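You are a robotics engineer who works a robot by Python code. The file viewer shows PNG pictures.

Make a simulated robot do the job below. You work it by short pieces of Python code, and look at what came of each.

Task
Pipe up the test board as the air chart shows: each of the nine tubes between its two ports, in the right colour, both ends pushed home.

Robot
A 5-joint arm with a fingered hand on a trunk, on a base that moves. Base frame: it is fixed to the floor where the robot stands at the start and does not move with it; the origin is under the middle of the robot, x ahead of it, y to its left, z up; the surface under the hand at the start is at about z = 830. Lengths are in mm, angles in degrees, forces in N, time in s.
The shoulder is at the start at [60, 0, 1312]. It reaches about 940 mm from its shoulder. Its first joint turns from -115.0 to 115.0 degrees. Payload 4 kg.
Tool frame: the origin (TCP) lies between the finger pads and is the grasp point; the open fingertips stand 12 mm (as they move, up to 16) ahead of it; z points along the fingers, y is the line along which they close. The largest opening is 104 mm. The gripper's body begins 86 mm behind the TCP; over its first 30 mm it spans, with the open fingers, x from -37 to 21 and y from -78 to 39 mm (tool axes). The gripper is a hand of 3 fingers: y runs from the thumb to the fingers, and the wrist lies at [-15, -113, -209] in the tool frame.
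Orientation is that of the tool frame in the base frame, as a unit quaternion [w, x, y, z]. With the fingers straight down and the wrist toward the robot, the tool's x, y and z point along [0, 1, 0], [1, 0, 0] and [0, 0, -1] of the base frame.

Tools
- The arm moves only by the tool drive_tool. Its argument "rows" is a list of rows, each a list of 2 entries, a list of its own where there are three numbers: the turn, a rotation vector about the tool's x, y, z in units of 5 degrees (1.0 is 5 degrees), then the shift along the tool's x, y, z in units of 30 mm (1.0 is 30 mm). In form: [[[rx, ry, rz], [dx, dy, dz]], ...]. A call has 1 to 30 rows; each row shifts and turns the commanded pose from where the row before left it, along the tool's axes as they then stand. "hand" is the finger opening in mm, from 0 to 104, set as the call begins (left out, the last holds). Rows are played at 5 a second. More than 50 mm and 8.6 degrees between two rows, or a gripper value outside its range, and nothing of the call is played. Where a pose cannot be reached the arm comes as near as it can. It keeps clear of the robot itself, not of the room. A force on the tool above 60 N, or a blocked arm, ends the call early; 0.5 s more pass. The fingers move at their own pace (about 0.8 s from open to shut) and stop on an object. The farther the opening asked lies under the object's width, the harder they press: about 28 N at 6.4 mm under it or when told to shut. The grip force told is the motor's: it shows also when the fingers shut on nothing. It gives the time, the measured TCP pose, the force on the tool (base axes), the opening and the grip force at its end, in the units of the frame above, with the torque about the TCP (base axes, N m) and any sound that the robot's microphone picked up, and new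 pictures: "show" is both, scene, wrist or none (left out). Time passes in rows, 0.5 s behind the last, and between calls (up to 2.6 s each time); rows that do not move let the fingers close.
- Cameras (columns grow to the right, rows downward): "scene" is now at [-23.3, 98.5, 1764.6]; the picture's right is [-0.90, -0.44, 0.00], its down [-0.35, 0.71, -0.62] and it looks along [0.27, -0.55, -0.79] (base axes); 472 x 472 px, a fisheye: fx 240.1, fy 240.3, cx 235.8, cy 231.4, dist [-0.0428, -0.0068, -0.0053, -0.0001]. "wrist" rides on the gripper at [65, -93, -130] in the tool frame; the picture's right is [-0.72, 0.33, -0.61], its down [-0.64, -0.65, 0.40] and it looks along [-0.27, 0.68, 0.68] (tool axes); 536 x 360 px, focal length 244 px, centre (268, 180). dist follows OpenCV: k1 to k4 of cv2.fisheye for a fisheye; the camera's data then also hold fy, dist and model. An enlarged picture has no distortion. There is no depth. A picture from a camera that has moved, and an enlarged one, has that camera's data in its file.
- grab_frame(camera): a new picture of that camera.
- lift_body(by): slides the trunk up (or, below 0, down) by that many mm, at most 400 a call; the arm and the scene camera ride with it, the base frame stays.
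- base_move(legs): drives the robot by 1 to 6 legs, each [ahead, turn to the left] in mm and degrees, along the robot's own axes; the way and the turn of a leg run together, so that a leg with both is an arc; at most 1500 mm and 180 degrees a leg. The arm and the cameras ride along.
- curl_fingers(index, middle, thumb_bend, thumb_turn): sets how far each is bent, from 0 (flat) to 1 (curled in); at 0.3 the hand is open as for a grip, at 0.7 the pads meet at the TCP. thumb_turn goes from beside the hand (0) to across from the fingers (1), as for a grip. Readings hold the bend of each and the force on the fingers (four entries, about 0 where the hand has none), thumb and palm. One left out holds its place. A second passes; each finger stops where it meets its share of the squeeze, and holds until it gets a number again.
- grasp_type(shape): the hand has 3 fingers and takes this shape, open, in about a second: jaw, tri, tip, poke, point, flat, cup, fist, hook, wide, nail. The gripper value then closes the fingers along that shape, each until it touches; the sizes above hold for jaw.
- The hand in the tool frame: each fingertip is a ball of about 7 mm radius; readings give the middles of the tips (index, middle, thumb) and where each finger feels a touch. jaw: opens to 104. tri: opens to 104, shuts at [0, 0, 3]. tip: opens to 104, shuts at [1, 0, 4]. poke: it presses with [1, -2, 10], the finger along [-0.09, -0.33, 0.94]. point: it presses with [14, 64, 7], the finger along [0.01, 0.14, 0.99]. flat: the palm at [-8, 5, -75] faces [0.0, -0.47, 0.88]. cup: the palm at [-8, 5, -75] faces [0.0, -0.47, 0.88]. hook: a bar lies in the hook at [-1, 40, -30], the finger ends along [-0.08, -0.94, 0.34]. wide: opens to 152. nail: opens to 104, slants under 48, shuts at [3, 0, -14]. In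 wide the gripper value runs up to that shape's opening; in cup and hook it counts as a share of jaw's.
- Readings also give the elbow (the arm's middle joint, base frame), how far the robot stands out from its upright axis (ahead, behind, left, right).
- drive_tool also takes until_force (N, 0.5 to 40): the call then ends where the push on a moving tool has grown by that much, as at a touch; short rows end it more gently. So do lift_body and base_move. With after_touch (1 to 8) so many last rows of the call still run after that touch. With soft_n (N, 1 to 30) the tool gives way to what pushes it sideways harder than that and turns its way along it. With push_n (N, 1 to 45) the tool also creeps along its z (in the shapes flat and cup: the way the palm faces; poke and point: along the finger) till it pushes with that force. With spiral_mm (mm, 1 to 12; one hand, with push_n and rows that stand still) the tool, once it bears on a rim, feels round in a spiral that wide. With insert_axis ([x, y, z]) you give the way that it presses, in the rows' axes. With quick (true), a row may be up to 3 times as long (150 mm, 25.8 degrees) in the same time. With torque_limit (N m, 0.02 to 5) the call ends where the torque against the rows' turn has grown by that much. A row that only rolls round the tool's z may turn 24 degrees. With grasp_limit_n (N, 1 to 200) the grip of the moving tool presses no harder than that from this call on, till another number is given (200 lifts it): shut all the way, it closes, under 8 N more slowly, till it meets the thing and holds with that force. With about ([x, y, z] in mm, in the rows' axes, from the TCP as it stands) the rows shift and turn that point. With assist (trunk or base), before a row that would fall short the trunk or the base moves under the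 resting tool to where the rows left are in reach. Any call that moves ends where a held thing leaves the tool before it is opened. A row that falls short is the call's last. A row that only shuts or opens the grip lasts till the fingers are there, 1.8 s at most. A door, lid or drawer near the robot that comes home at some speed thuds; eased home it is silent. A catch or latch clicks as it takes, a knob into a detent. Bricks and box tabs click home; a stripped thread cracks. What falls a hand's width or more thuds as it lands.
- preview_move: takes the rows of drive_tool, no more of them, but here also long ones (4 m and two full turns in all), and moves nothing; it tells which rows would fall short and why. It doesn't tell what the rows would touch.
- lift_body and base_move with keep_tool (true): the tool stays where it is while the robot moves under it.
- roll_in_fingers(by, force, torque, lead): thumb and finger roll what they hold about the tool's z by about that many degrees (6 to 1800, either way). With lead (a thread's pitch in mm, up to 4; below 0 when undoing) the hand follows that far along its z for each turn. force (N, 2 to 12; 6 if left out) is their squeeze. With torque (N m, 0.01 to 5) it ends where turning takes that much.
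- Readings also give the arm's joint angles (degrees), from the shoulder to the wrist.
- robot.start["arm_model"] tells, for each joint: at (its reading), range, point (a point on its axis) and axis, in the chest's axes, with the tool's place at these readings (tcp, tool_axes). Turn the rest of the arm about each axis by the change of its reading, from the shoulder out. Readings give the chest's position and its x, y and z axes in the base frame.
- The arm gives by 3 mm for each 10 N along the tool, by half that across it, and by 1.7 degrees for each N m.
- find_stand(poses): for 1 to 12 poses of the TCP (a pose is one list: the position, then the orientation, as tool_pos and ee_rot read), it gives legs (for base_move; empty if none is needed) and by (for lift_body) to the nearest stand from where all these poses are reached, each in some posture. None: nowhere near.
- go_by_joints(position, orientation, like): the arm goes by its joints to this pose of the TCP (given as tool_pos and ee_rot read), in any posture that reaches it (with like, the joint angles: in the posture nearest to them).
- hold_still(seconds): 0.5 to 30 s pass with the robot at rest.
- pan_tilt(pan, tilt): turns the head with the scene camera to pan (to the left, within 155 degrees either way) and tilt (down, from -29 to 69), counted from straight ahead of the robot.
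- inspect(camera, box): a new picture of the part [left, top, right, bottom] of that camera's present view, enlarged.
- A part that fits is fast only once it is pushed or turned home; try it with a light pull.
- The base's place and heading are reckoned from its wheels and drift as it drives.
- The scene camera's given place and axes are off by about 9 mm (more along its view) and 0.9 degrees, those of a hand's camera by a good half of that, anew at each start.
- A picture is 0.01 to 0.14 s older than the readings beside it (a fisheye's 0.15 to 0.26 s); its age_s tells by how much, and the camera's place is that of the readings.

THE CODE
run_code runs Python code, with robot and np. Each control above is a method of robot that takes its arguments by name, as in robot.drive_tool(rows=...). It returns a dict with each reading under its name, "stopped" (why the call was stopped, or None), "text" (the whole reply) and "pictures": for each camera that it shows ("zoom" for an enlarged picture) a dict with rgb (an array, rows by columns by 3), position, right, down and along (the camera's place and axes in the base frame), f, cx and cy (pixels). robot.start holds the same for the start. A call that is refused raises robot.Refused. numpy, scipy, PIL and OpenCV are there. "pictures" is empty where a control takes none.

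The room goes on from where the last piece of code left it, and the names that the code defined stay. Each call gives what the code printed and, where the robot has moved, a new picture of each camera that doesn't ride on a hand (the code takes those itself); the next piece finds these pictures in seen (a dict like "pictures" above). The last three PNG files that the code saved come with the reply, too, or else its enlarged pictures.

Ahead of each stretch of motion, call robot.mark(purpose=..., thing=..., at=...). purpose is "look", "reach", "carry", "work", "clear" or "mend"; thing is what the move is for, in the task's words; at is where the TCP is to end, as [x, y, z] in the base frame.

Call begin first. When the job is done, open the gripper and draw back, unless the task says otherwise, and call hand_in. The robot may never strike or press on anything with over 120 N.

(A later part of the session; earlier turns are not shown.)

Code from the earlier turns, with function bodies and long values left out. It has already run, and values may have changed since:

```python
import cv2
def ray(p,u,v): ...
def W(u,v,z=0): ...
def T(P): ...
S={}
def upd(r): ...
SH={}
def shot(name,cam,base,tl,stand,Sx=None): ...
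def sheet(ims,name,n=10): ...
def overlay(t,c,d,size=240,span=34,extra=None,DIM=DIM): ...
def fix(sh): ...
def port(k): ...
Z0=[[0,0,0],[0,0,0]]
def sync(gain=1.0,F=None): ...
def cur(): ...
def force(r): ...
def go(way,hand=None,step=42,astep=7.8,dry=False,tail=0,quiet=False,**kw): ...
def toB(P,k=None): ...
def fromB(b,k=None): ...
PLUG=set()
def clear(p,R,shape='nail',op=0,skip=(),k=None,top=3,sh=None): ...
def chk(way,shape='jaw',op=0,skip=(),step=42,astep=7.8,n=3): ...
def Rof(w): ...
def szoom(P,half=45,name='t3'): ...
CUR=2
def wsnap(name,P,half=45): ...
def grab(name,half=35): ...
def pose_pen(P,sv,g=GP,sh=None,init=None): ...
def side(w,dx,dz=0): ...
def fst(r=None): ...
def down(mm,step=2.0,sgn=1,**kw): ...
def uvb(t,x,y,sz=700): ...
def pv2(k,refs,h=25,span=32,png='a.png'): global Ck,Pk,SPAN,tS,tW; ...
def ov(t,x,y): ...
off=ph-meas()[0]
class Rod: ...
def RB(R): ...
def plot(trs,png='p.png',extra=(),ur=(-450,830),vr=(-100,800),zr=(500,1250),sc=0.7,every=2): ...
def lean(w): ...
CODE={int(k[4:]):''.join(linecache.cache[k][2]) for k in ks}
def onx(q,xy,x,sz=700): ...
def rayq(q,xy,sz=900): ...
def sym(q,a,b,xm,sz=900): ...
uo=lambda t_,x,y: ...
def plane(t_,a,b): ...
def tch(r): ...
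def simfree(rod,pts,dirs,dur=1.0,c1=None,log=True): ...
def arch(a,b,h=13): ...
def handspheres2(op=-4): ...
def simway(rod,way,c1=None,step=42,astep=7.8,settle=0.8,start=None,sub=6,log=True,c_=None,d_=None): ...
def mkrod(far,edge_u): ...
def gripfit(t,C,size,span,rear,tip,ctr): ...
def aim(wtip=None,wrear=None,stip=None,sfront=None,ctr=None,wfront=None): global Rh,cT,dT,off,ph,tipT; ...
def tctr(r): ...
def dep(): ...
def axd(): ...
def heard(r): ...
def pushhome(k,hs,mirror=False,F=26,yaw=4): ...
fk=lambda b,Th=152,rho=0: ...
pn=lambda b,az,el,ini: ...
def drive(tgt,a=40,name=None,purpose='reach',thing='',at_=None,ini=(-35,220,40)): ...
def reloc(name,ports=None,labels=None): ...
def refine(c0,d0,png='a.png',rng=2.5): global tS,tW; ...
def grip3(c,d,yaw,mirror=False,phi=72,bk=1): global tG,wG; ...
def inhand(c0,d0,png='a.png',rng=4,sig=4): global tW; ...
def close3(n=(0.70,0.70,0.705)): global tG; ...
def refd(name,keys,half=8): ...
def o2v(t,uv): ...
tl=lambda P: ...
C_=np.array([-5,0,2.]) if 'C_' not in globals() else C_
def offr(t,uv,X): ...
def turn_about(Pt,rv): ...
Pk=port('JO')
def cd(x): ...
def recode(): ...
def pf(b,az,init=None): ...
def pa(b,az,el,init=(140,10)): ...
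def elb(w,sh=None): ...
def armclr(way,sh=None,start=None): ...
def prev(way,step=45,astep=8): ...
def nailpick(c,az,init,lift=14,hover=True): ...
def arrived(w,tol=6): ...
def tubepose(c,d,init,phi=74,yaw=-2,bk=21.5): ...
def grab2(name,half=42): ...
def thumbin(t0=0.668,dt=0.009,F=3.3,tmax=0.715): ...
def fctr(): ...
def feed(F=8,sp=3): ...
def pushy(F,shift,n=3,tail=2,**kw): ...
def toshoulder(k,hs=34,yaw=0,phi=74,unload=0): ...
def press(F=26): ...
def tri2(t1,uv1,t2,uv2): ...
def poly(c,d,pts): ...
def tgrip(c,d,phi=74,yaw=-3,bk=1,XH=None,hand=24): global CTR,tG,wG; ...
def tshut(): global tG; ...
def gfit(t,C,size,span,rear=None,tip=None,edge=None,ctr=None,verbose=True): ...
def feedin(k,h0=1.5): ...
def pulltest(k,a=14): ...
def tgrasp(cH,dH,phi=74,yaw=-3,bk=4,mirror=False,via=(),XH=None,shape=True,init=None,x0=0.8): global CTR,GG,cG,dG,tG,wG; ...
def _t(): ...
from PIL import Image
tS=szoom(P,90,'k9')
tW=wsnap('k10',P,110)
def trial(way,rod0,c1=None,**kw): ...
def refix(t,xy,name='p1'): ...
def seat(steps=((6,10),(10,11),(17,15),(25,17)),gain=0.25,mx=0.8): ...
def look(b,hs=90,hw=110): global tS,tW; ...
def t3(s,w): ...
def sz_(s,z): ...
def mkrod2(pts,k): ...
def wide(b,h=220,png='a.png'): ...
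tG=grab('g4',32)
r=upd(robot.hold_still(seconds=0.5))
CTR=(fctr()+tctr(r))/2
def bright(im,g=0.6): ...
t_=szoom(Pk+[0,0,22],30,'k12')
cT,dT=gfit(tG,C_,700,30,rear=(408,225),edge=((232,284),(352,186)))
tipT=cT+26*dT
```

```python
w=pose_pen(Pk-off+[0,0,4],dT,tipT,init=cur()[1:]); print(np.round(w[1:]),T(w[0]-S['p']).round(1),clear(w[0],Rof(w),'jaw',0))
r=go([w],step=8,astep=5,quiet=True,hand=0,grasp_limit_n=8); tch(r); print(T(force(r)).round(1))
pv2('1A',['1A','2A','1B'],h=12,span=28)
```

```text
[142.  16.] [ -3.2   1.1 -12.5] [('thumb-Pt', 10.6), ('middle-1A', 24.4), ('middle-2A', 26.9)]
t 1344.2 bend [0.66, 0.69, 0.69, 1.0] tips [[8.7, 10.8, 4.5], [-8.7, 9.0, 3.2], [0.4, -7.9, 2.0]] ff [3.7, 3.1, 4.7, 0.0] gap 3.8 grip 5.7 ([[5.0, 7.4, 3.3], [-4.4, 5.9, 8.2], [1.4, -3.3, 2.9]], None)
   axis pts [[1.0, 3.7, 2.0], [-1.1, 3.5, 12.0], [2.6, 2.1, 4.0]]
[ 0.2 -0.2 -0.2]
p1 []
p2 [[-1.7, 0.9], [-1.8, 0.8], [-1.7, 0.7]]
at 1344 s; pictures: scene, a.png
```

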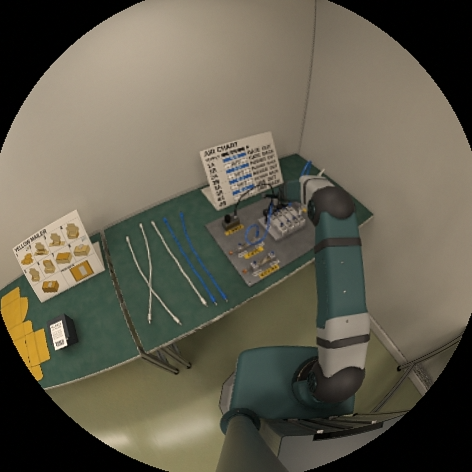

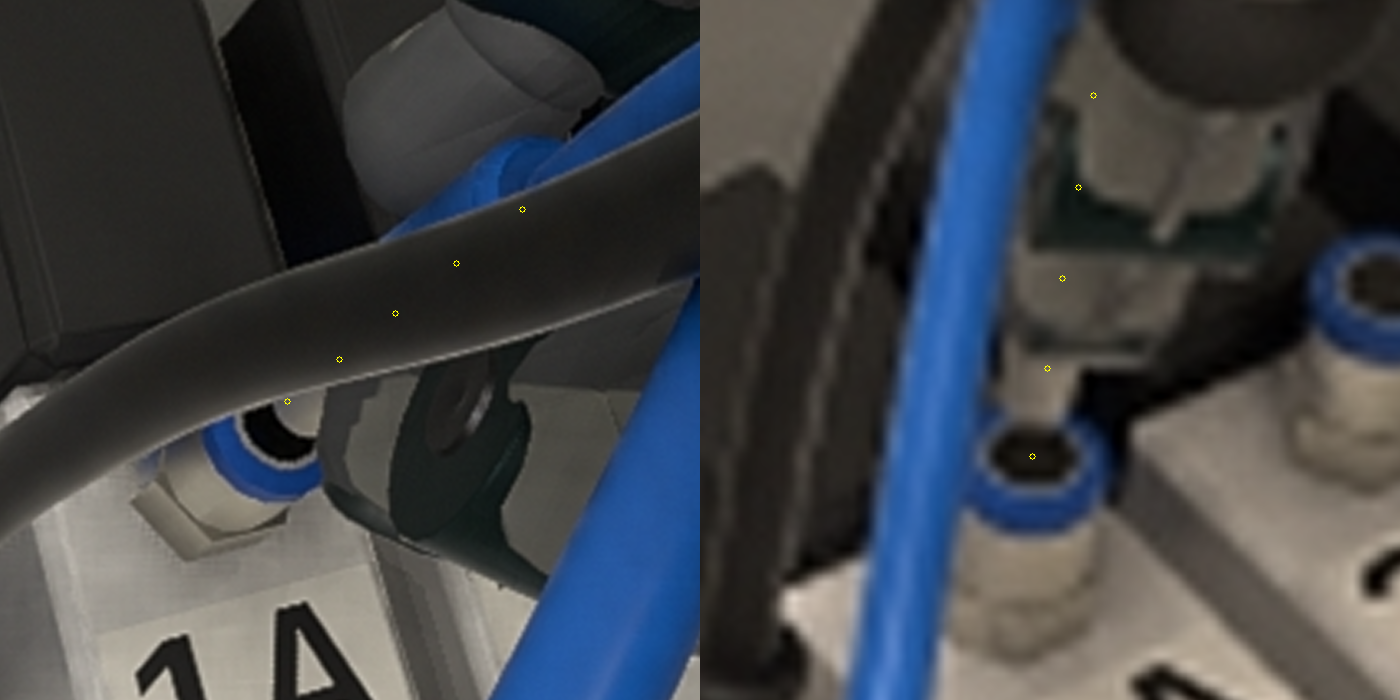

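```python
def rays(wt,st_,zs=(2,4,6,8)):
    for t_,xy in ((tW,wt),(tS,st_)):
        if xy is None: continue
        for z in zs: 
            d=ray(t_,*ov(t_,*xy)); o=t_['position']; print(T(o+d*(Pk[2]+z-o[2])/d[2]-Pk).round(1),end=' ')
        print()
refix(tW,(282,422)); CTR=(fctr()+tctr(r))/2; print(CTR.round(1))
rays((309,400),(1037,400))
aim(wtip=(309,400),wrear=(548,200),stip=(1037,400))
```

```text
refix [-1.1 -1.5  0. ]
[0.6 3.  4. ]
[ 0.7 -0.9  2. ] [-0.4 -1.2  4. ] [-1.5 -1.6  6. ] [-2.6 -2.   8. ] 
[3.  3.1 2. ] [1.5 1.8 4. ] [-0.   0.5  6. ] [-1.5 -0.9  8. ] 
cT [1.9 2.3 4.3] dT [-0.15 -0.02  0.99] tip-port [-1.4 -1.1  6.8] lean [-0.03  0.   -1.  ] off [ 2.  -1.4  0.1] cost 8.8
at 1344 s; pictures: b.png
```

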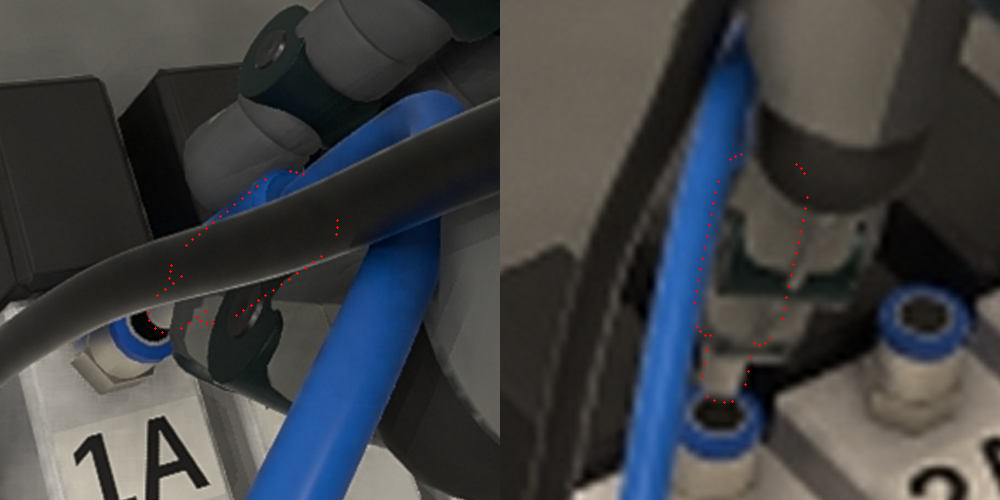

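```python
robot.mark(purpose='work',thing='tube into 1A',at=[float(x) for x in S['p']-[0,0,20]])
p0,th,rh=cur(); r=go([(p0+W(1.3,1.1,-5.5),th,rh)],step=3,quiet=True); print(dep(),T(force(r)).round(1))
pv2('1A',['1A','2A','1B'],h=8,span=24)
```

```text
[-0.2 -0.2 -0.3] [ 0.3 -0.3 -0.5]
p1 []
p2 [[-1.5, 1.1], [-1.7, 1.0], [-1.6, 0.8]]
at 1345 s; pictures: scene, a.png
```

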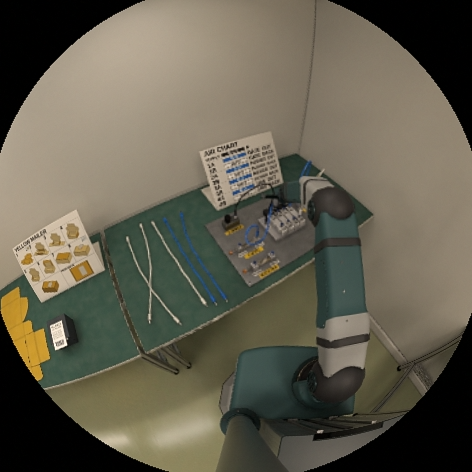

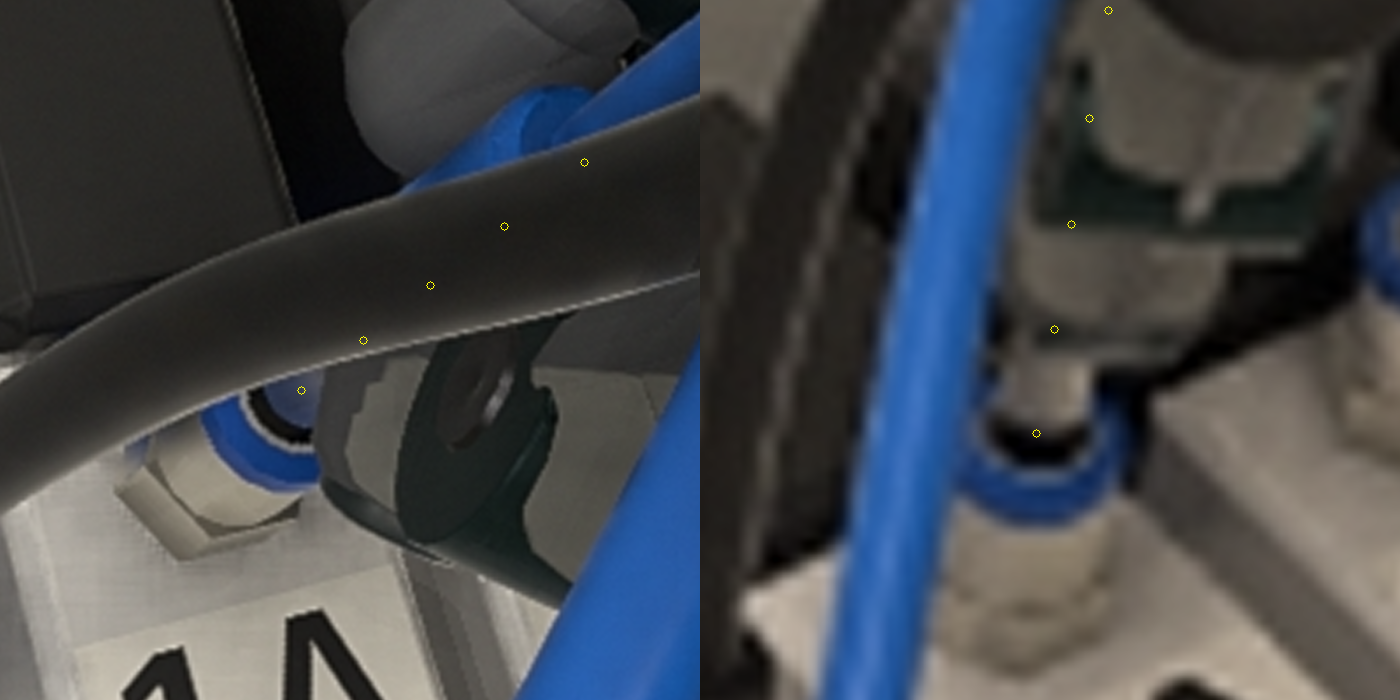

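```python
r=down(9,2,until_force=2.5); print(dep(),T(force(r)).round(1),r['stopped']); fst(r)
pv2('1A',['2A','1B'],h=8,span=24)
```

```text
[ 0.4 -0.5 -4. ] [-0.7 -0.6 -0.9] stopped in row 5: the force on the tool changed by as much as was asked; the commanded pose now lies on the row's line, as far along as the tool got
t 1346.5 bend [0.67, 0.69, 0.69, 1.0] tips [[8.7, 10.8, 4.5], [-9.1, 8.0, 4.2], [0.4, -7.9, 2.0]] ff [4.5, 4.6, 6.3, 0.0] gap 4.9 grip 6.8 ([[5.2, 7.8, 3.0], [-4.0, 5.7, 9.9], [1.0, -2.5, 2.8]], "stopped in row 5: the force on the tool changed by as much as was asked; the commanded pose now lies on the row's line, as far along as the tool got")
p1 []
p2 [[-1.8, 0.9], [-1.7, 0.8]]
at 1346 s; pictures: scene, a.png
```

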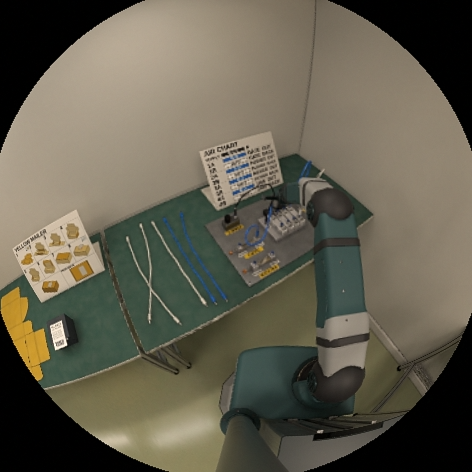

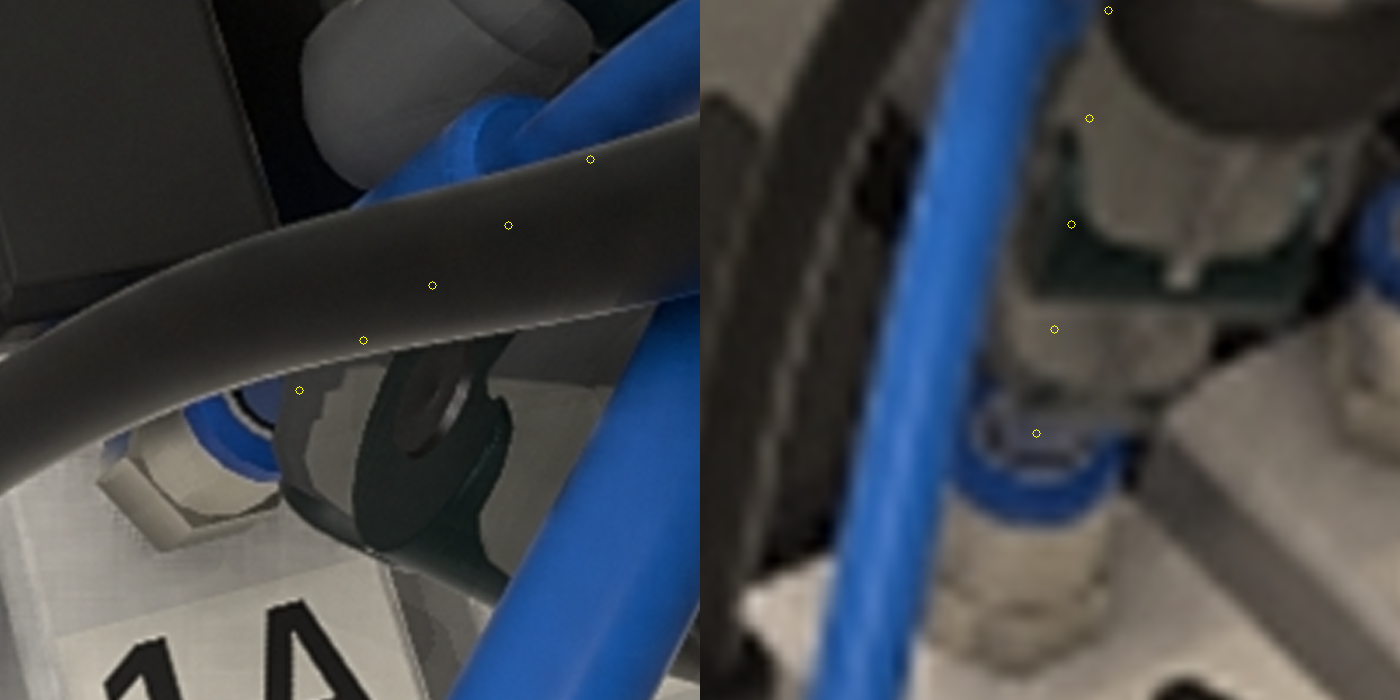

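```python
r=seat(steps=((6,10),(10,12),(17,16)))
pv2('1A',['2A','1B'],h=8,span=24)
```

```text
[-1.1 -0.7 -7. ] [-1.1 -0.8  4.8] None []
t 1348.0 bend [0.65, 0.71, 0.71, 1.0] tips [[10.0, 12.1, 4.4], [-9.0, 4.1, 2.1], [-1.2, -5.8, 1.7]] ff [7.0, 2.3, 9.0, 0.0] gap 2.3 grip 10.1 ([[6.3, 8.7, 3.2], [-4.1, 3.8, 3.1], [1.8, -0.3, 3.0]], None)
[-1.  -1.9 -8.6] [-2.1 -2.1  9.2] None []
t 1349.2 bend [0.65, 0.72, 0.71, 1.0] tips [[8.9, 11.8, 5.0], [-9.9, 2.4, 1.8], [-0.5, -5.2, 2.0]] ff [9.5, 5.0, 12.7, 0.0] gap 0.9 grip 12.0 ([[6.1, 8.5, 4.3], [-5.2, 2.6, 2.0], [0.0, -1.3, 2.9]], None)
[ -1.1  -2.  -12. ] [-3.1 -3.9 16.2] None []
t 1350.4 bend [0.66, 0.72, 0.71, 1.0] tips [[9.9, 10.9, 4.1], [-9.8, 1.3, 0.9], [-0.5, -5.2, 2.0]] ff [13.8, 0.0, 19.4, 0.0] gap 1.3 grip 15.9 ([[8.1, 9.3, 4.0], None, [-0.6, -0.6, 2.0]], None)
p1 []
p2 [[-1.8, 0.8], [-1.7, 0.8]]
at 1350 s; pictures: scene, a.png
```

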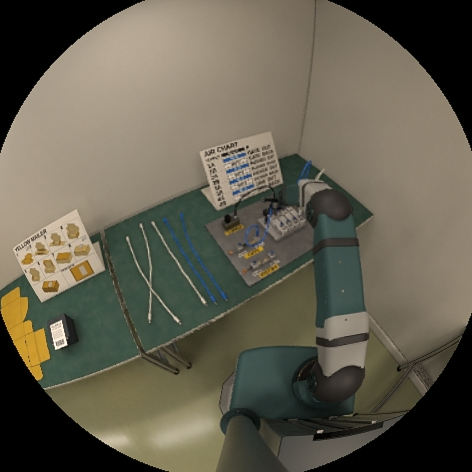

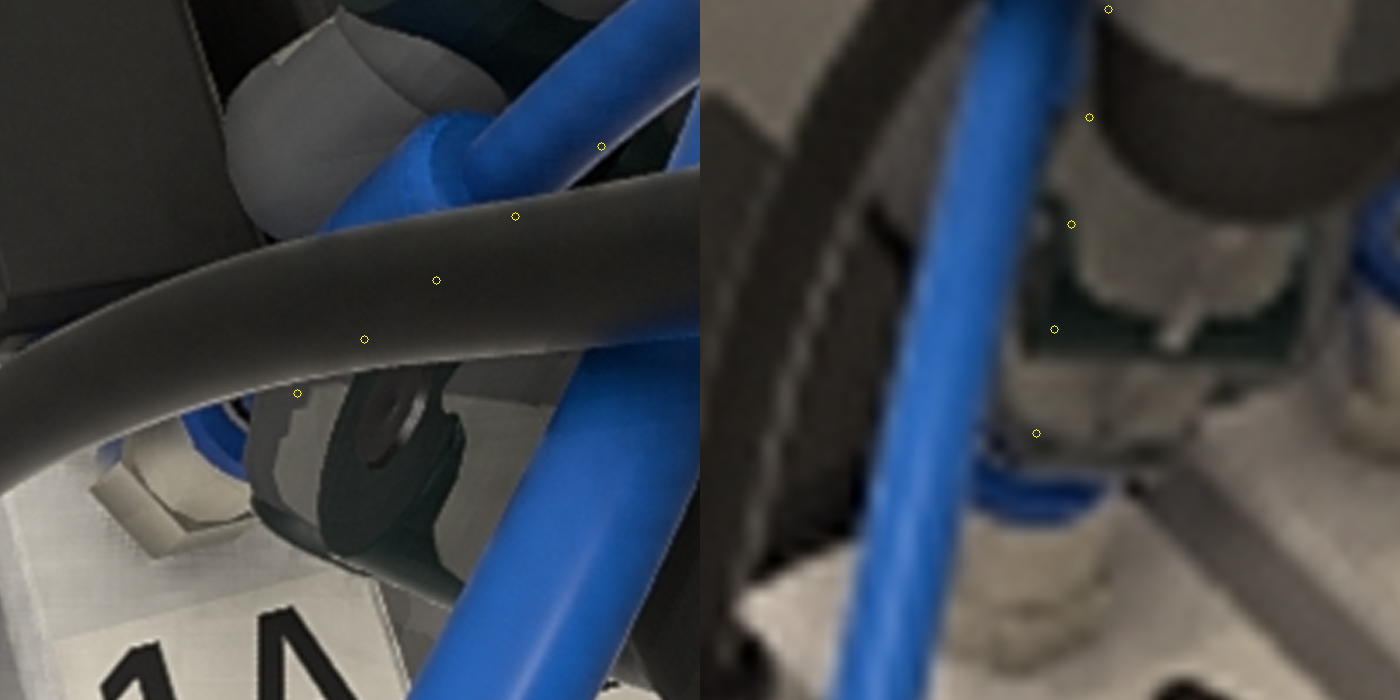

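```python
r=pushy(7,W(-0.8,-3.2,0),n=4,tail=2,grasp_limit_n=13)
pv2('1A',['2A','1B'],h=8,span=24)
```

```text
[ -1.2  -4.1 -12.3] [-0.9  0.8  7.2] None []
t 1351.9 bend [0.65, 0.72, 0.72, 1.0] tips [[10.1, 12.0, 5.4], [-9.6, 3.4, 2.2], [-0.5, -5.2, 2.0]] ff [12.2, 8.5, 12.7, 0.0] gap 0.6 grip 13.3 ([[7.0, 9.8, 4.1], [-4.3, 4.5, 3.6], [-0.3, 0.2, 2.1]], None)
p1 []
p2 [[-1.8, 0.9], [-1.7, 0.9]]
at 1352 s; pictures: scene, a.png
```

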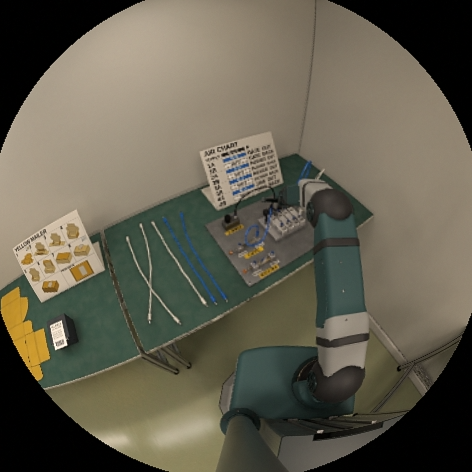

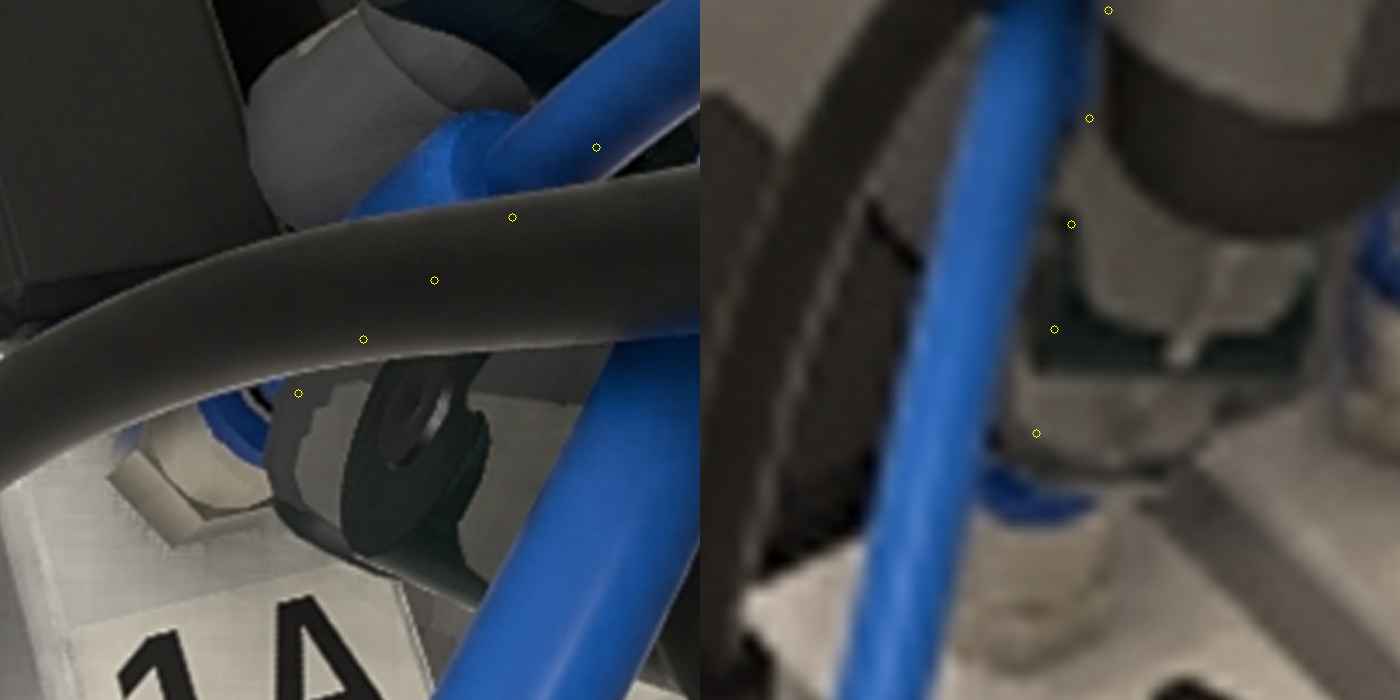

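```python
r=seat(steps=((17,15),(25,17)),mx=1.0)
pv2('1A',['2A','1B'],h=8,span=24)
```

```text
[ -1.9  -4.  -19. ] [-2.6  1.   9.6] None ['heard: snap']
t 1353.3 bend [0.64, 0.72, 0.71, 1.0] tips [[10.1, 12.0, 5.4], [-9.0, 1.0, 2.5], [-1.7, -4.3, 2.8]] ff [13.9, 0.1, 16.5, 0.0] gap 0.2 grip 15.4 ([[7.0, 10.7, 3.6], None, [-0.7, -0.7, 2.2]], None)
SNAP
p1 []
p2 [[-2.1, 1.0], [-1.8, 1.1]]
at 1353 s; pictures: scene, a.png
```

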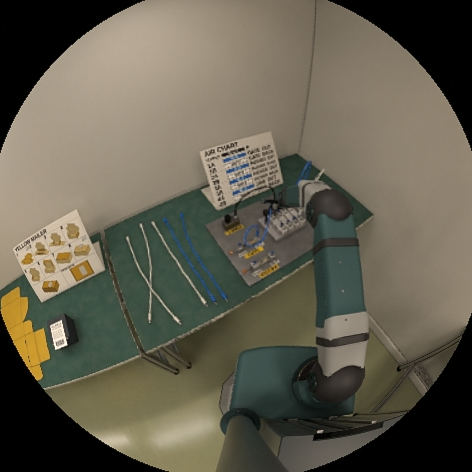

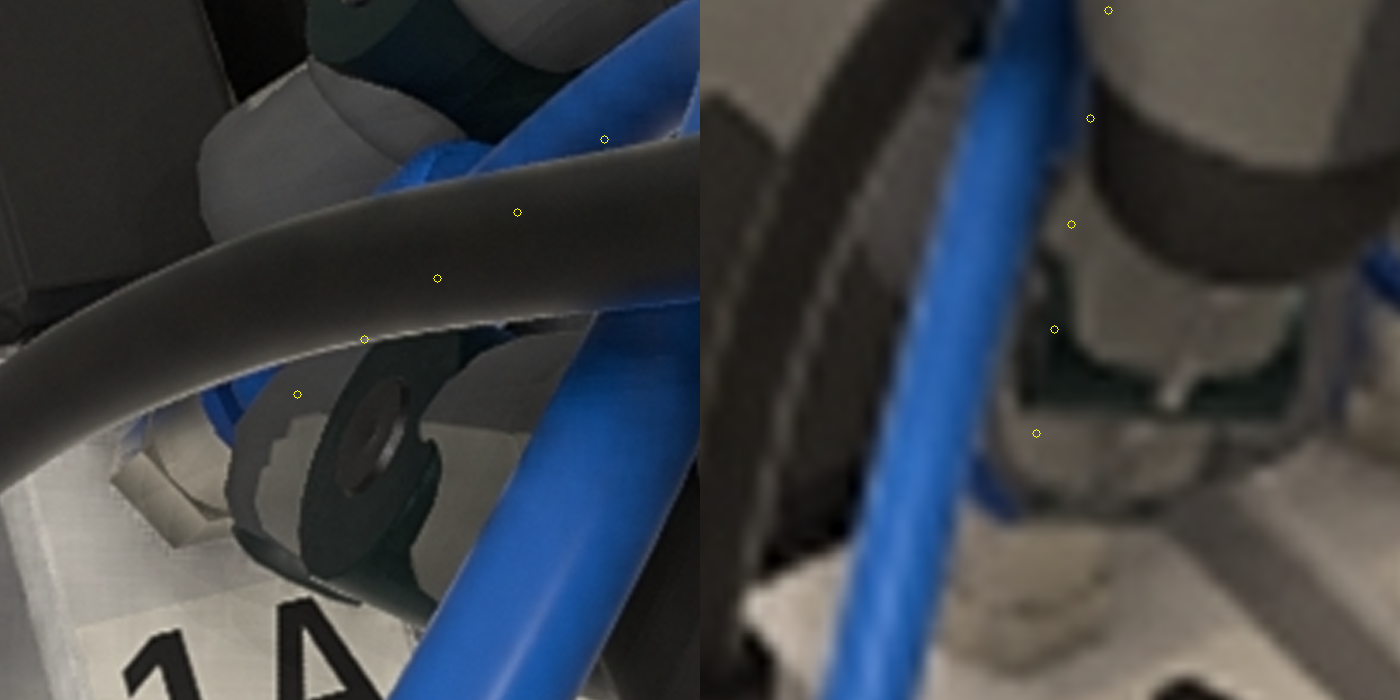

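```python
r=pushy(20,W(-0.6,0.2,0),n=2,tail=3,grasp_limit_n=15)
im=pulltest('1A'); t2=wide([190,420,960],200)
```

```text
[ -2.2  -3.3 -23.2] [-2.9  0.6 14.7] None []
t 1354.6 bend [0.65, 0.72, 0.71, 1.0] tips [[10.1, 12.0, 5.4], [-9.2, 1.1, 1.7], [-1.7, -4.3, 2.8]] ff [14.2, 0.1, 17.4, 0.0] gap 0.2 grip 14.7 ([[6.3, 10.1, 3.2], None, [-1.1, 0.1, 2.3]], None)
pull dz 1.7 [-2.8  2.7 -3.5] None
t 1355.6 bend [0.64, 0.72, 0.71, 1.0] tips [[11.2, 11.7, 4.8], [-10.1, 1.9, 2.1], [-1.7, -4.3, 2.8]] ff [9.5, 0.0, 10.4, 0.0] gap 0.2 grip 12.2 ([[6.2, 9.1, 4.4], None, [-1.4, 0.2, 2.5]], None)
at 1356 s; pictures: scene, a.png
```

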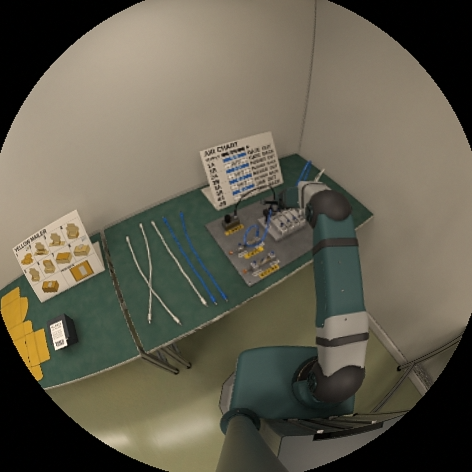

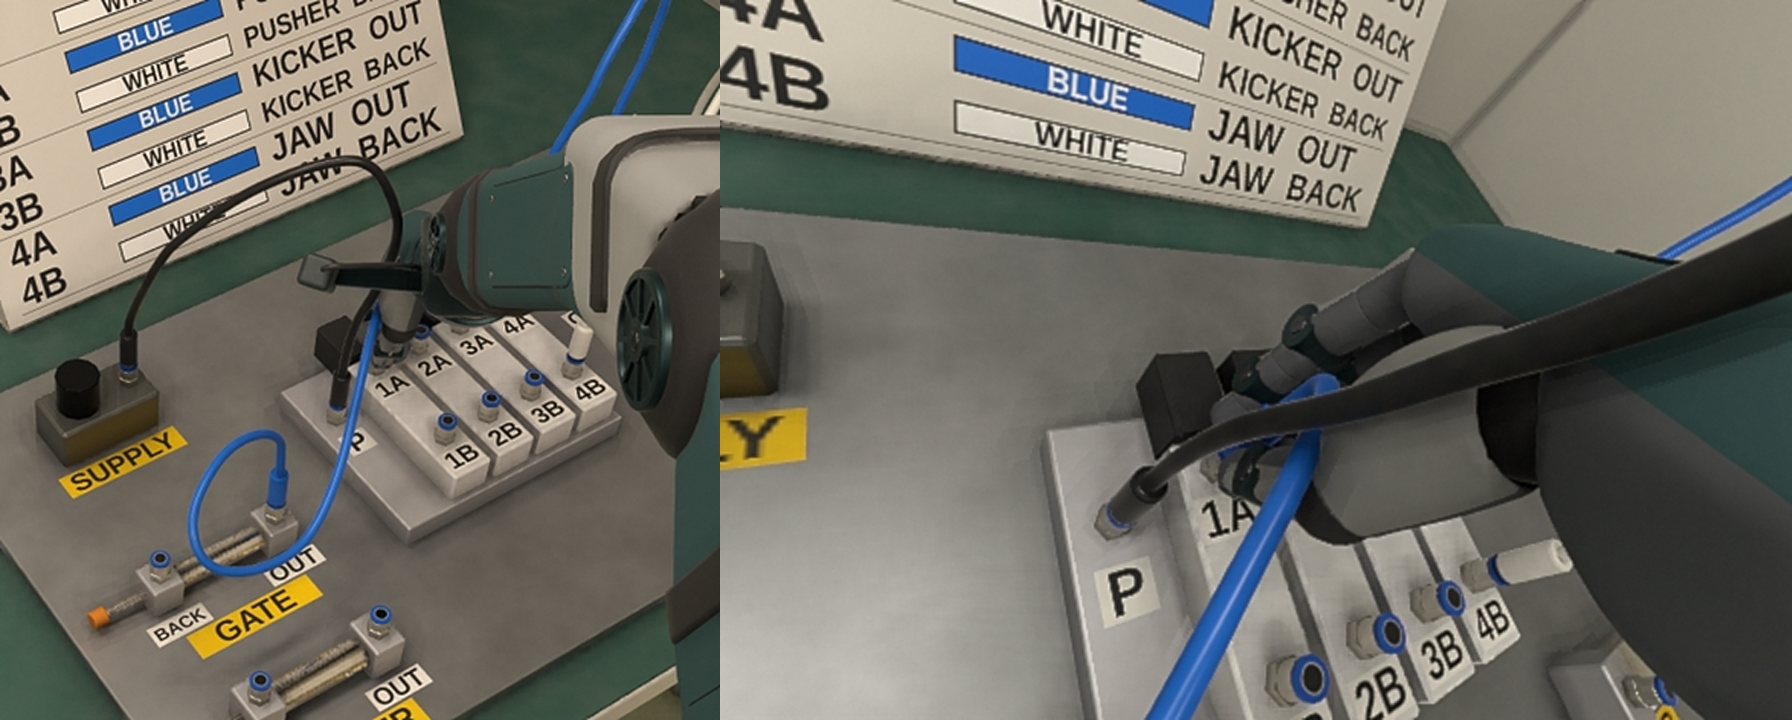

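```python
PLUG.add('1A'); sync(1,force(r)); w0=cur(); print(toB(w0[0]).round(),w0[1:])
wa=(w0[0]+[0,0,12],w0[1],w0[2]); wb=side((w0[0]+[0,0,28],w0[1],w0[2]),26)
way=[wa,wb,(fromB([285,410,965]),144,8),(fromB([270,290,985]),148,0)]
chk(way,'jaw',30,skip=('1A',),step=12); assert prev(way)
robot.mark(purpose='clear',thing='tube at 1A',at=[float(x) for x in way[-1][0]])
r=upd(robot.drive_tool(rows=[Z0]*2,hand=30,grasp_limit_n=200)); sync()
r=go(way,step=22,quiet=True); print(r['stopped'],T(force(r)).round(1))
t2=wide([190,420,960],200)
```

```text
[257. 460. 905.] (np.float64(141.70277237594084), np.float64(16.258075396899013))
19 rows; least [(1.9, 'middle-2A', 0), (8.8, 'middle-2A', 1), (12.0, 'middle-2A', 2)] IK bad [] q end [ -0.  37. 103.   9.  -0.]
6 every row is in reach
None [ 0.2 -0.   0.3]
at 1360 s; pictures: scene, a.png
```

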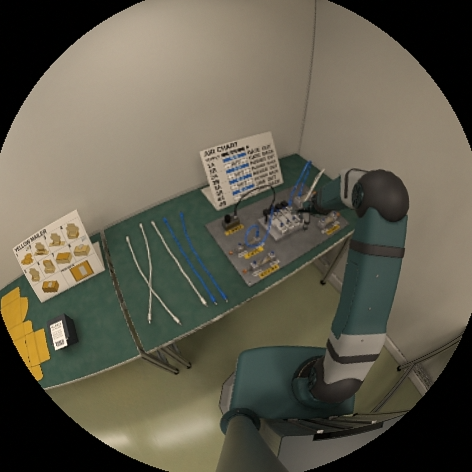

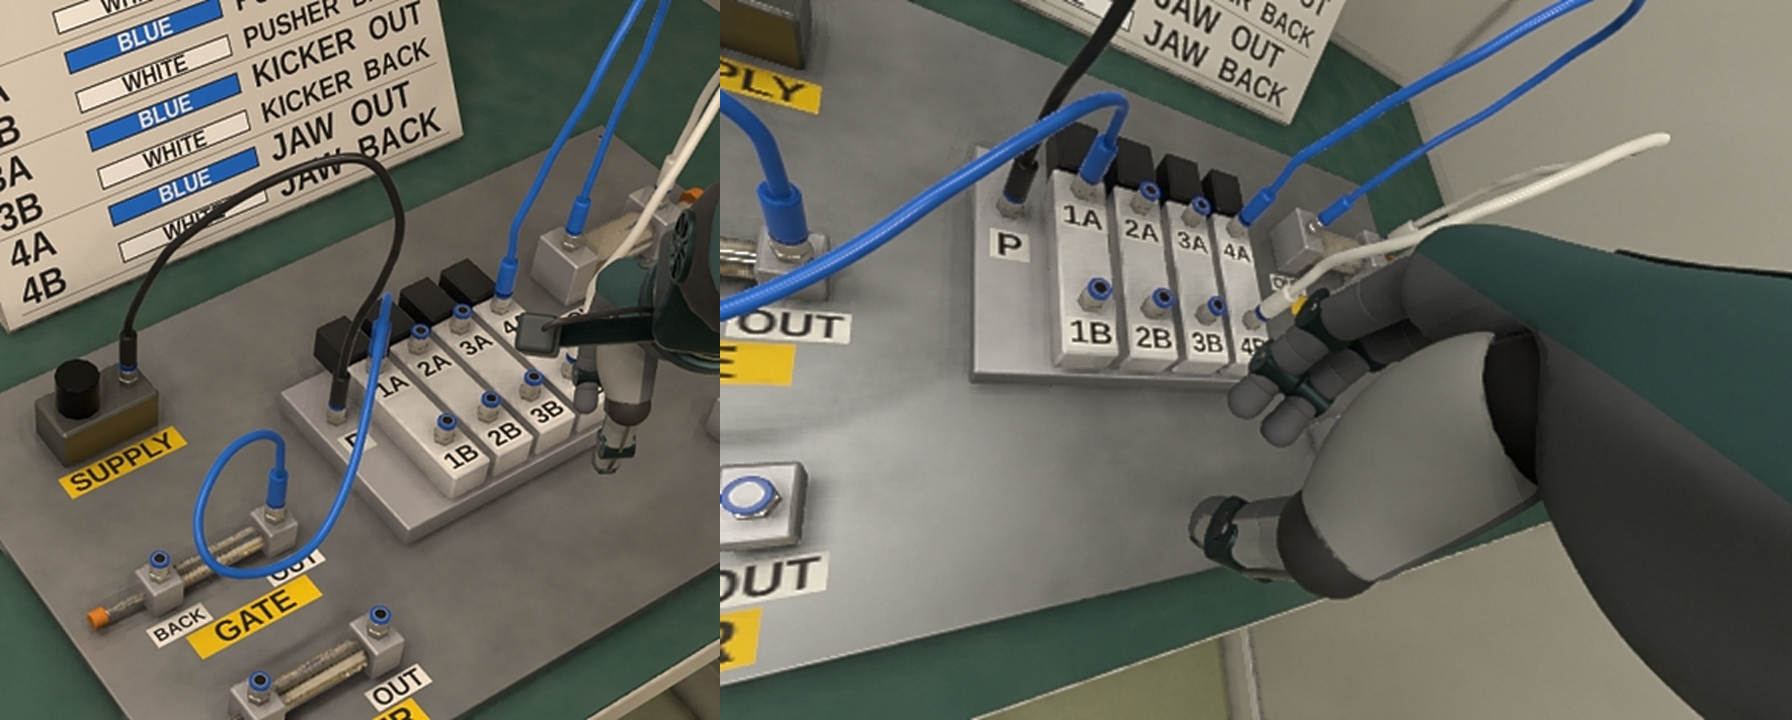

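```python
ims=[]
for k in ('GO','1A','P','4A'):
    t_=wsnap('p1',port(k)+[0,0,12],30); ims.append(bright(overlay(t_,port(k)+[0,0,12],None,350,28),0.8))
sheet(ims,'a.png',4)
w=robot.grab_frame(camera='wrist')['pictures']['wrist']; shot('k10','wrist',w,[],CUR); tWf=fix(SH['k10'])['base']
Image.fromarray(cv2.resize(np.asarray(w['rgb']),(1072,720),interpolation=cv2.INTER_CUBIC)).save('b.png')
print(toB(tWf['position']).round(),toB(t2['position']).round())
ks=[i for i in CODE if 'GF' in CODE[i]] if isinstance(CODE,dict) else [i for i,c in enumerate(CODE) if 'GF' in c]; print(ks)
```

```text
[ 172.  271. 1118.] [-274.  -74. 1666.]
[51, 52, 204, 292, 293, 309, 360, 361, 363]
at 1360 s; pictures: a.png, b.png
```

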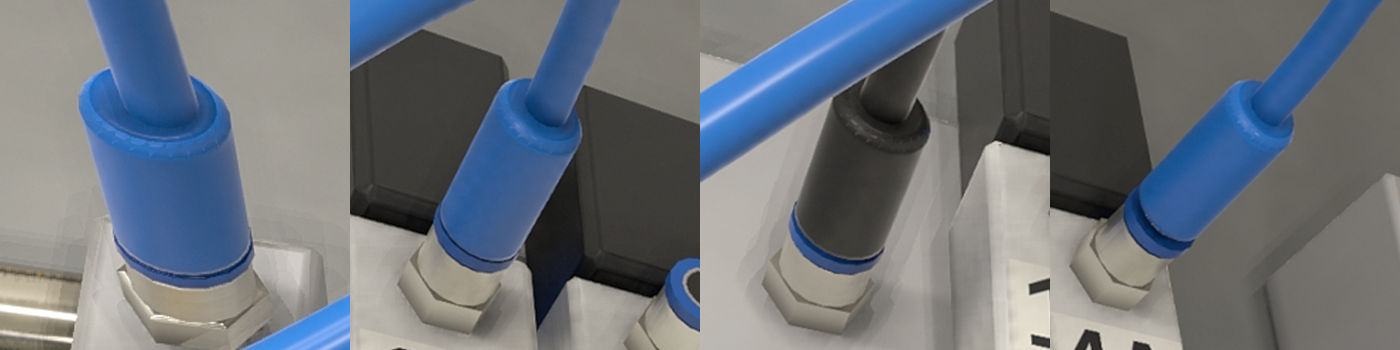

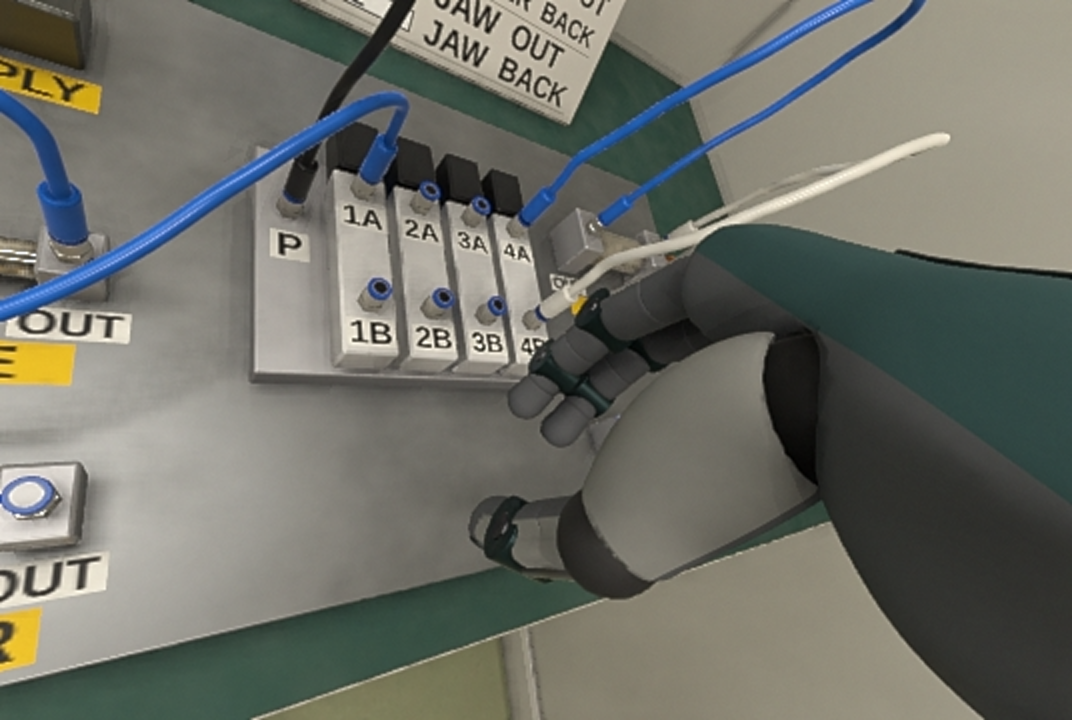

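```python
from scipy.interpolate import splprep,splev
def curve(pts,n=200):
    pts=np.array(pts,float); tck,_=splprep(pts.T,s=0,k=min(3,len(pts)-1)); return np.array(splev(np.linspace(0,1,n),tck)).T
Cs=curve([(280,468),(272,437),(250,433),(215,460),(199,510),(210,555),(245,574),(290,567),(330,525),(355,455),(372,380),(385,310)])
Rs=np.array([ray(t2,*uvb(t2,x,y,720)) for x,y in Cs]); os_=t2['position']
for x,y in [(35,135),(0,100),(0,310),(130,255),(220,195),(300,140),(370,103)]:
    b=ray(tWf,x/2,y/2); ob=tWf['position']; n=np.cross(Rs,b); D=((ob-os_)@n.T)/np.linalg.norm(n,axis=1); ii=np.where(D[1:]*D[:-1]<0)[0]; out=[]
    for i in ii:
        s=np.linalg.lstsq(np.c_[Rs[i],-b],ob-os_,rcond=None)[0]; out.append((Cs[i].round().tolist(),toB(os_+Rs[i]*s[0]).round().tolist()))
    print((x,y),out)
for i in (360,361,362,363,364,365,366,367,368): print('#',i); print(CODE[i])
```

```text
(35, 135) [([280.0, 445.0], [136.0, 410.0, 937.0]), ([210.0, 468.0], [123.0, 461.0, 873.0]), ([364.0, 418.0], [149.0, 358.0, 1003.0])]
(0, 100) [([273.0, 437.0], [130.0, 410.0, 948.0]), ([222.0, 451.0], [120.0, 445.0, 907.0]), ([366.0, 410.0], [147.0, 355.0, 1014.0])]
(0, 310) [([260.0, 575.0], [116.0, 392.0, 842.0]), ([332.0, 521.0], [134.0, 353.0, 927.0])]
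(130, 255) [([209.0, 553.0], [149.0, 491.0, 729.0]), ([351.0, 471.0], [162.0, 373.0, 935.0])]
(220, 195) [([281.0, 448.0], [192.0, 475.0, 836.0]), ([210.0, 468.0], [202.0, 566.0, 716.0]), ([364.0, 418.0], [184.0, 394.0, 948.0])]
(300, 140) [([375.0, 366.0], [207.0, 415.0, 962.0])]
(370, 103) [([384.0, 318.0], [232.0, 440.0, 967.0])]
# 360
GF=np.array([-2.5,58.6,3.4])
F0=c1-dvec(az1)*21; F0[2]=849.5; wK=at(F0,154,0,GF); print(toB(F0).round(1),ik(*wK).round(),azel(Rof(wK)[:,1]))
robot.mark(purpose='reach',thing='blue tube, free end',at=[float(x) for x in wK[0]])
r=go([(wK[0]+[0,0,32],wK[1],wK[2])],hand=104,step=35)
tW=wsnap('f1',c1,60); c2,az2,sc=fitflat(tW,c1,az1,rng=5,arng=8); print(T(c2-c1).round(1),az2,sc,S['fingertips'])
p,R=meas(); tp=[p+R@x for x in S['fingertips'][:2]]
sheet([overlay(tW,c2,dvec(az2),700,60,extra=[(np.r_[x[:2],849.5],6.5) for x in tp])],'a.png',1)

# 361
GF=gf(); F0=c2-dvec(az2)*20; F0[2]=848.5; wK=at(F0,154,0,GF)
r=go([(wK[0]+[0,0,7],wK[1],wK[2])],step=20,quiet=True); r=go([wK],step=3,until_force=3)
p,R=meas(); zf=(p+R@GF)[2]; print('fork z',zf,toB(p+R@GF).round(1))
zz=max(zf,848.5)+(1.0 if r['stopped'] else 0)
fk=lambda b,Th=152,rho=0: at(fromB(b),Th,rho,GF)
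way=[fk([408,306,zz]),fk([385,255,zz]),fk([376,232,zz-6]),fk([366,205,zz-9],150),fk([351,168,828],148),fk([338,135,803],148),fk([333,122,785],150)]
robot.mark(purpose='carry',thing='blue tube, free end, over the front edge',at=[float(x) for x in way[-1][0]])
r=go(way,step=18,astep=4)
p,R=meas(); both(p+R@GF,hs=110,hw=120,sz=600)

# 362
obs=[(tS,uvb(tS,275,140,600),26,0.7),(tS,uvb(tS,287,69,600),-12.7,0.7),(tW,uvb(tW,377,100,600),26,0.7),(tW,uvb(tW,400,27,600),-12.7,0.7)]
c,d=endfit(obs,fromB([365,190,838]),dvec(-100,0)); cH,dH,ims=fit3d([tS,tW],c,d,rng=1.5,arng=5,size=300)
t1=szoom(fromB([420,370,880]),200,'k11'); sheet([cv2.resize(np.asarray(t1['rgb']),(600,600),interpolation=cv2.INTER_CUBIC),np.vstack([np.hstack(ims)]*2)],'b.png',2)
print(azel(cH-S['sh'])[0],np.linalg.norm((cH-S['sh'])[:2]))

# 363
dH_=dvec(-124,-12); F0=cH-dH_*21; F0[2]=838.5; wK=at(F0,150,0,GF); print(toB(F0).round(1))
robot.mark(purpose='mend',thing='blue tube, free end, over the front edge',at=[float(x) for x in fk([322,112,778])[0]])
r=go([fk([336,128,850],150),(wK[0]+W(-8,-14,32),150,0),(wK[0]+[0,0,8],150,0)],step=28,quiet=True)
r=go([wK],step=3,until_force=3); p,R=meas(); Fe=toB(p+R@GF); print('fork',Fe.round(1))
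im1=wsnap('f1',cH,45)
way=[fk([Fe[0]-13,Fe[1]-22,836.5],150),fk([340,152,820],150),fk([327,124,796],150),fk([322,112,778],150)]
r=go(way,step=14,astep=4)
p,R=meas(); both(p+R@GF,hs=110,hw=120,sz=600); save(im1,'b.png')

# 364
obs=[(tS,uvb(tS,282,143,600),26,0.7),(tS,uvb(tS,296,69,600),-12.7,0.7),(tW,uvb(tW,380,110,600),26,0.7),(tW,uvb(tW,405,36,600),-12.7,0.7)]
c,d=endfit(obs,fromB([355,183,830]),dvec(-120,-10)); cH,dH,ims=fit3d([tS,tW],c,d,rng=1.5,arng=5,size=300); sheet(ims,'b.png',2)
for sv,ini in (((-1,0,0),(168,90)),((1,0,0),(168,-90))):
    w=pose_axis(cH,dH,np.array(sv,float),GNL,ini); print(np.round(w[1:]),ik(*w).round(),[np.round(azel(Rof(w)[:,i])) for i in range(3)],clear(w[0],Rof(w),'nail',24))
pen_opts([335,120,745],-110,-55,phis=(72,),op=24,show=2);

# 365
svN=np.array([-1.,0,0]); dH=dvec(-124,-19)
wN=pose_axis(cH+dH*1,dH,svN,GNL,(165,86))
way=[(fromB([345,75,850]),160,40),back(wN,38)]; chk(way,'nail',30)
robot.mark(purpose='mend',thing='blue tube, free end',at=[float(x) for x in wN[0]])
r=upd(robot.grasp_type(shape='nail'))
r=go(way,hand=30,step=30)
tW=wsnap('k10',cH,45); tS2=szoom(cH,45,'k12'); c,d,ims=fit3d([tS2,tW],cH,dH,rng=2.5,arng=6,size=400); print(T(c-cH).round(1),S['fingertips'])
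c2,d2,sc,im=fitw(tW,c,d,sig=1,rng=1.5,arng=4,size=400); print(T(c2-c).round(1),azel(d2),sc); sheet(ims+[im],'a.png',3)

# 366
cH,dH=c,d
wN=pose_axis(cH+dH*0.5,dH,svN,GNL,(165,86))
r=go([wN],step=16,hand=24,quiet=True)
r=upd(robot.drive_tool(rows=[Z0]*4,hand=0,grasp_limit_n=7)); fst(r)
assert S['finger_gap']>3
pn=lambda b,az,el,ini: pose_axis(fromB(b),dvec(az,el),svN,GNL,ini)
way=[pn([338,150,803],-120,-32,(150,80)),pn([335,120,745],-112,-52,(130,70))]
for w in way: print(np.round(w[1:]),ik(*w).round(),clear(w[0],Rof(w),'nail',12,top=1))
r=go(way,step=12,astep=4); fst(r); print(T(force(r)).round(1))
both(S['p']+W(20,100,80),hs=230,hw=120,sz=600)

# 367
r=go([pn([340,116,722],-105,-60,cur()[1:])],step=12,astep=4,quiet=True); print(T(force(r)).round(1))
robot.mark(purpose='clear',thing='blue tube, free end',at=[float(x) for x in back(cur(),45)[0]])
r=upd(robot.drive_tool(rows=[Z0]*2,hand=40,grasp_limit_n=200))
w0=cur(); r=go([(back(w0,45)[0]+[0,0,0],w0[1]+8,w0[2]-8)],step=20)
both(fromB([342,120,735]),hs=70,hw=110,sz=700)

# 368
cH,dH=hang([(313,324),(317,296),(323,234)],[(988,381),(970,364),(936,317)],[342,130,745],-105,-55,rng=1.5)
pen_opts(toB(cH),*azel(dH),phis=(72,),yaws=(0,-10),op=24,show=1);
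for sh_ in ([61,-239],[200,-230],[300,-220]):
    s_=fromB([sh_[0],sh_[1],1111])
    for k in ('JO','JB','4B'):
        w=pose_pen(port(k)+[0,0,3],dT,tipT,sh=s_,init=(135,25)); q_=ik(*w,sh=s_); w2=pose_pen(port(k)+[0,0,38],sdir(72,4,False),gP,sh=s_,init=(140,25)); q2=ik(*w2,sh=s_)
        print(sh_,k,np.round(w[1:]),None if q_ is None else q_.round(),None if q2 is None else q2.round())
at 1360 s; pictures: none, as the robot has not moved
```

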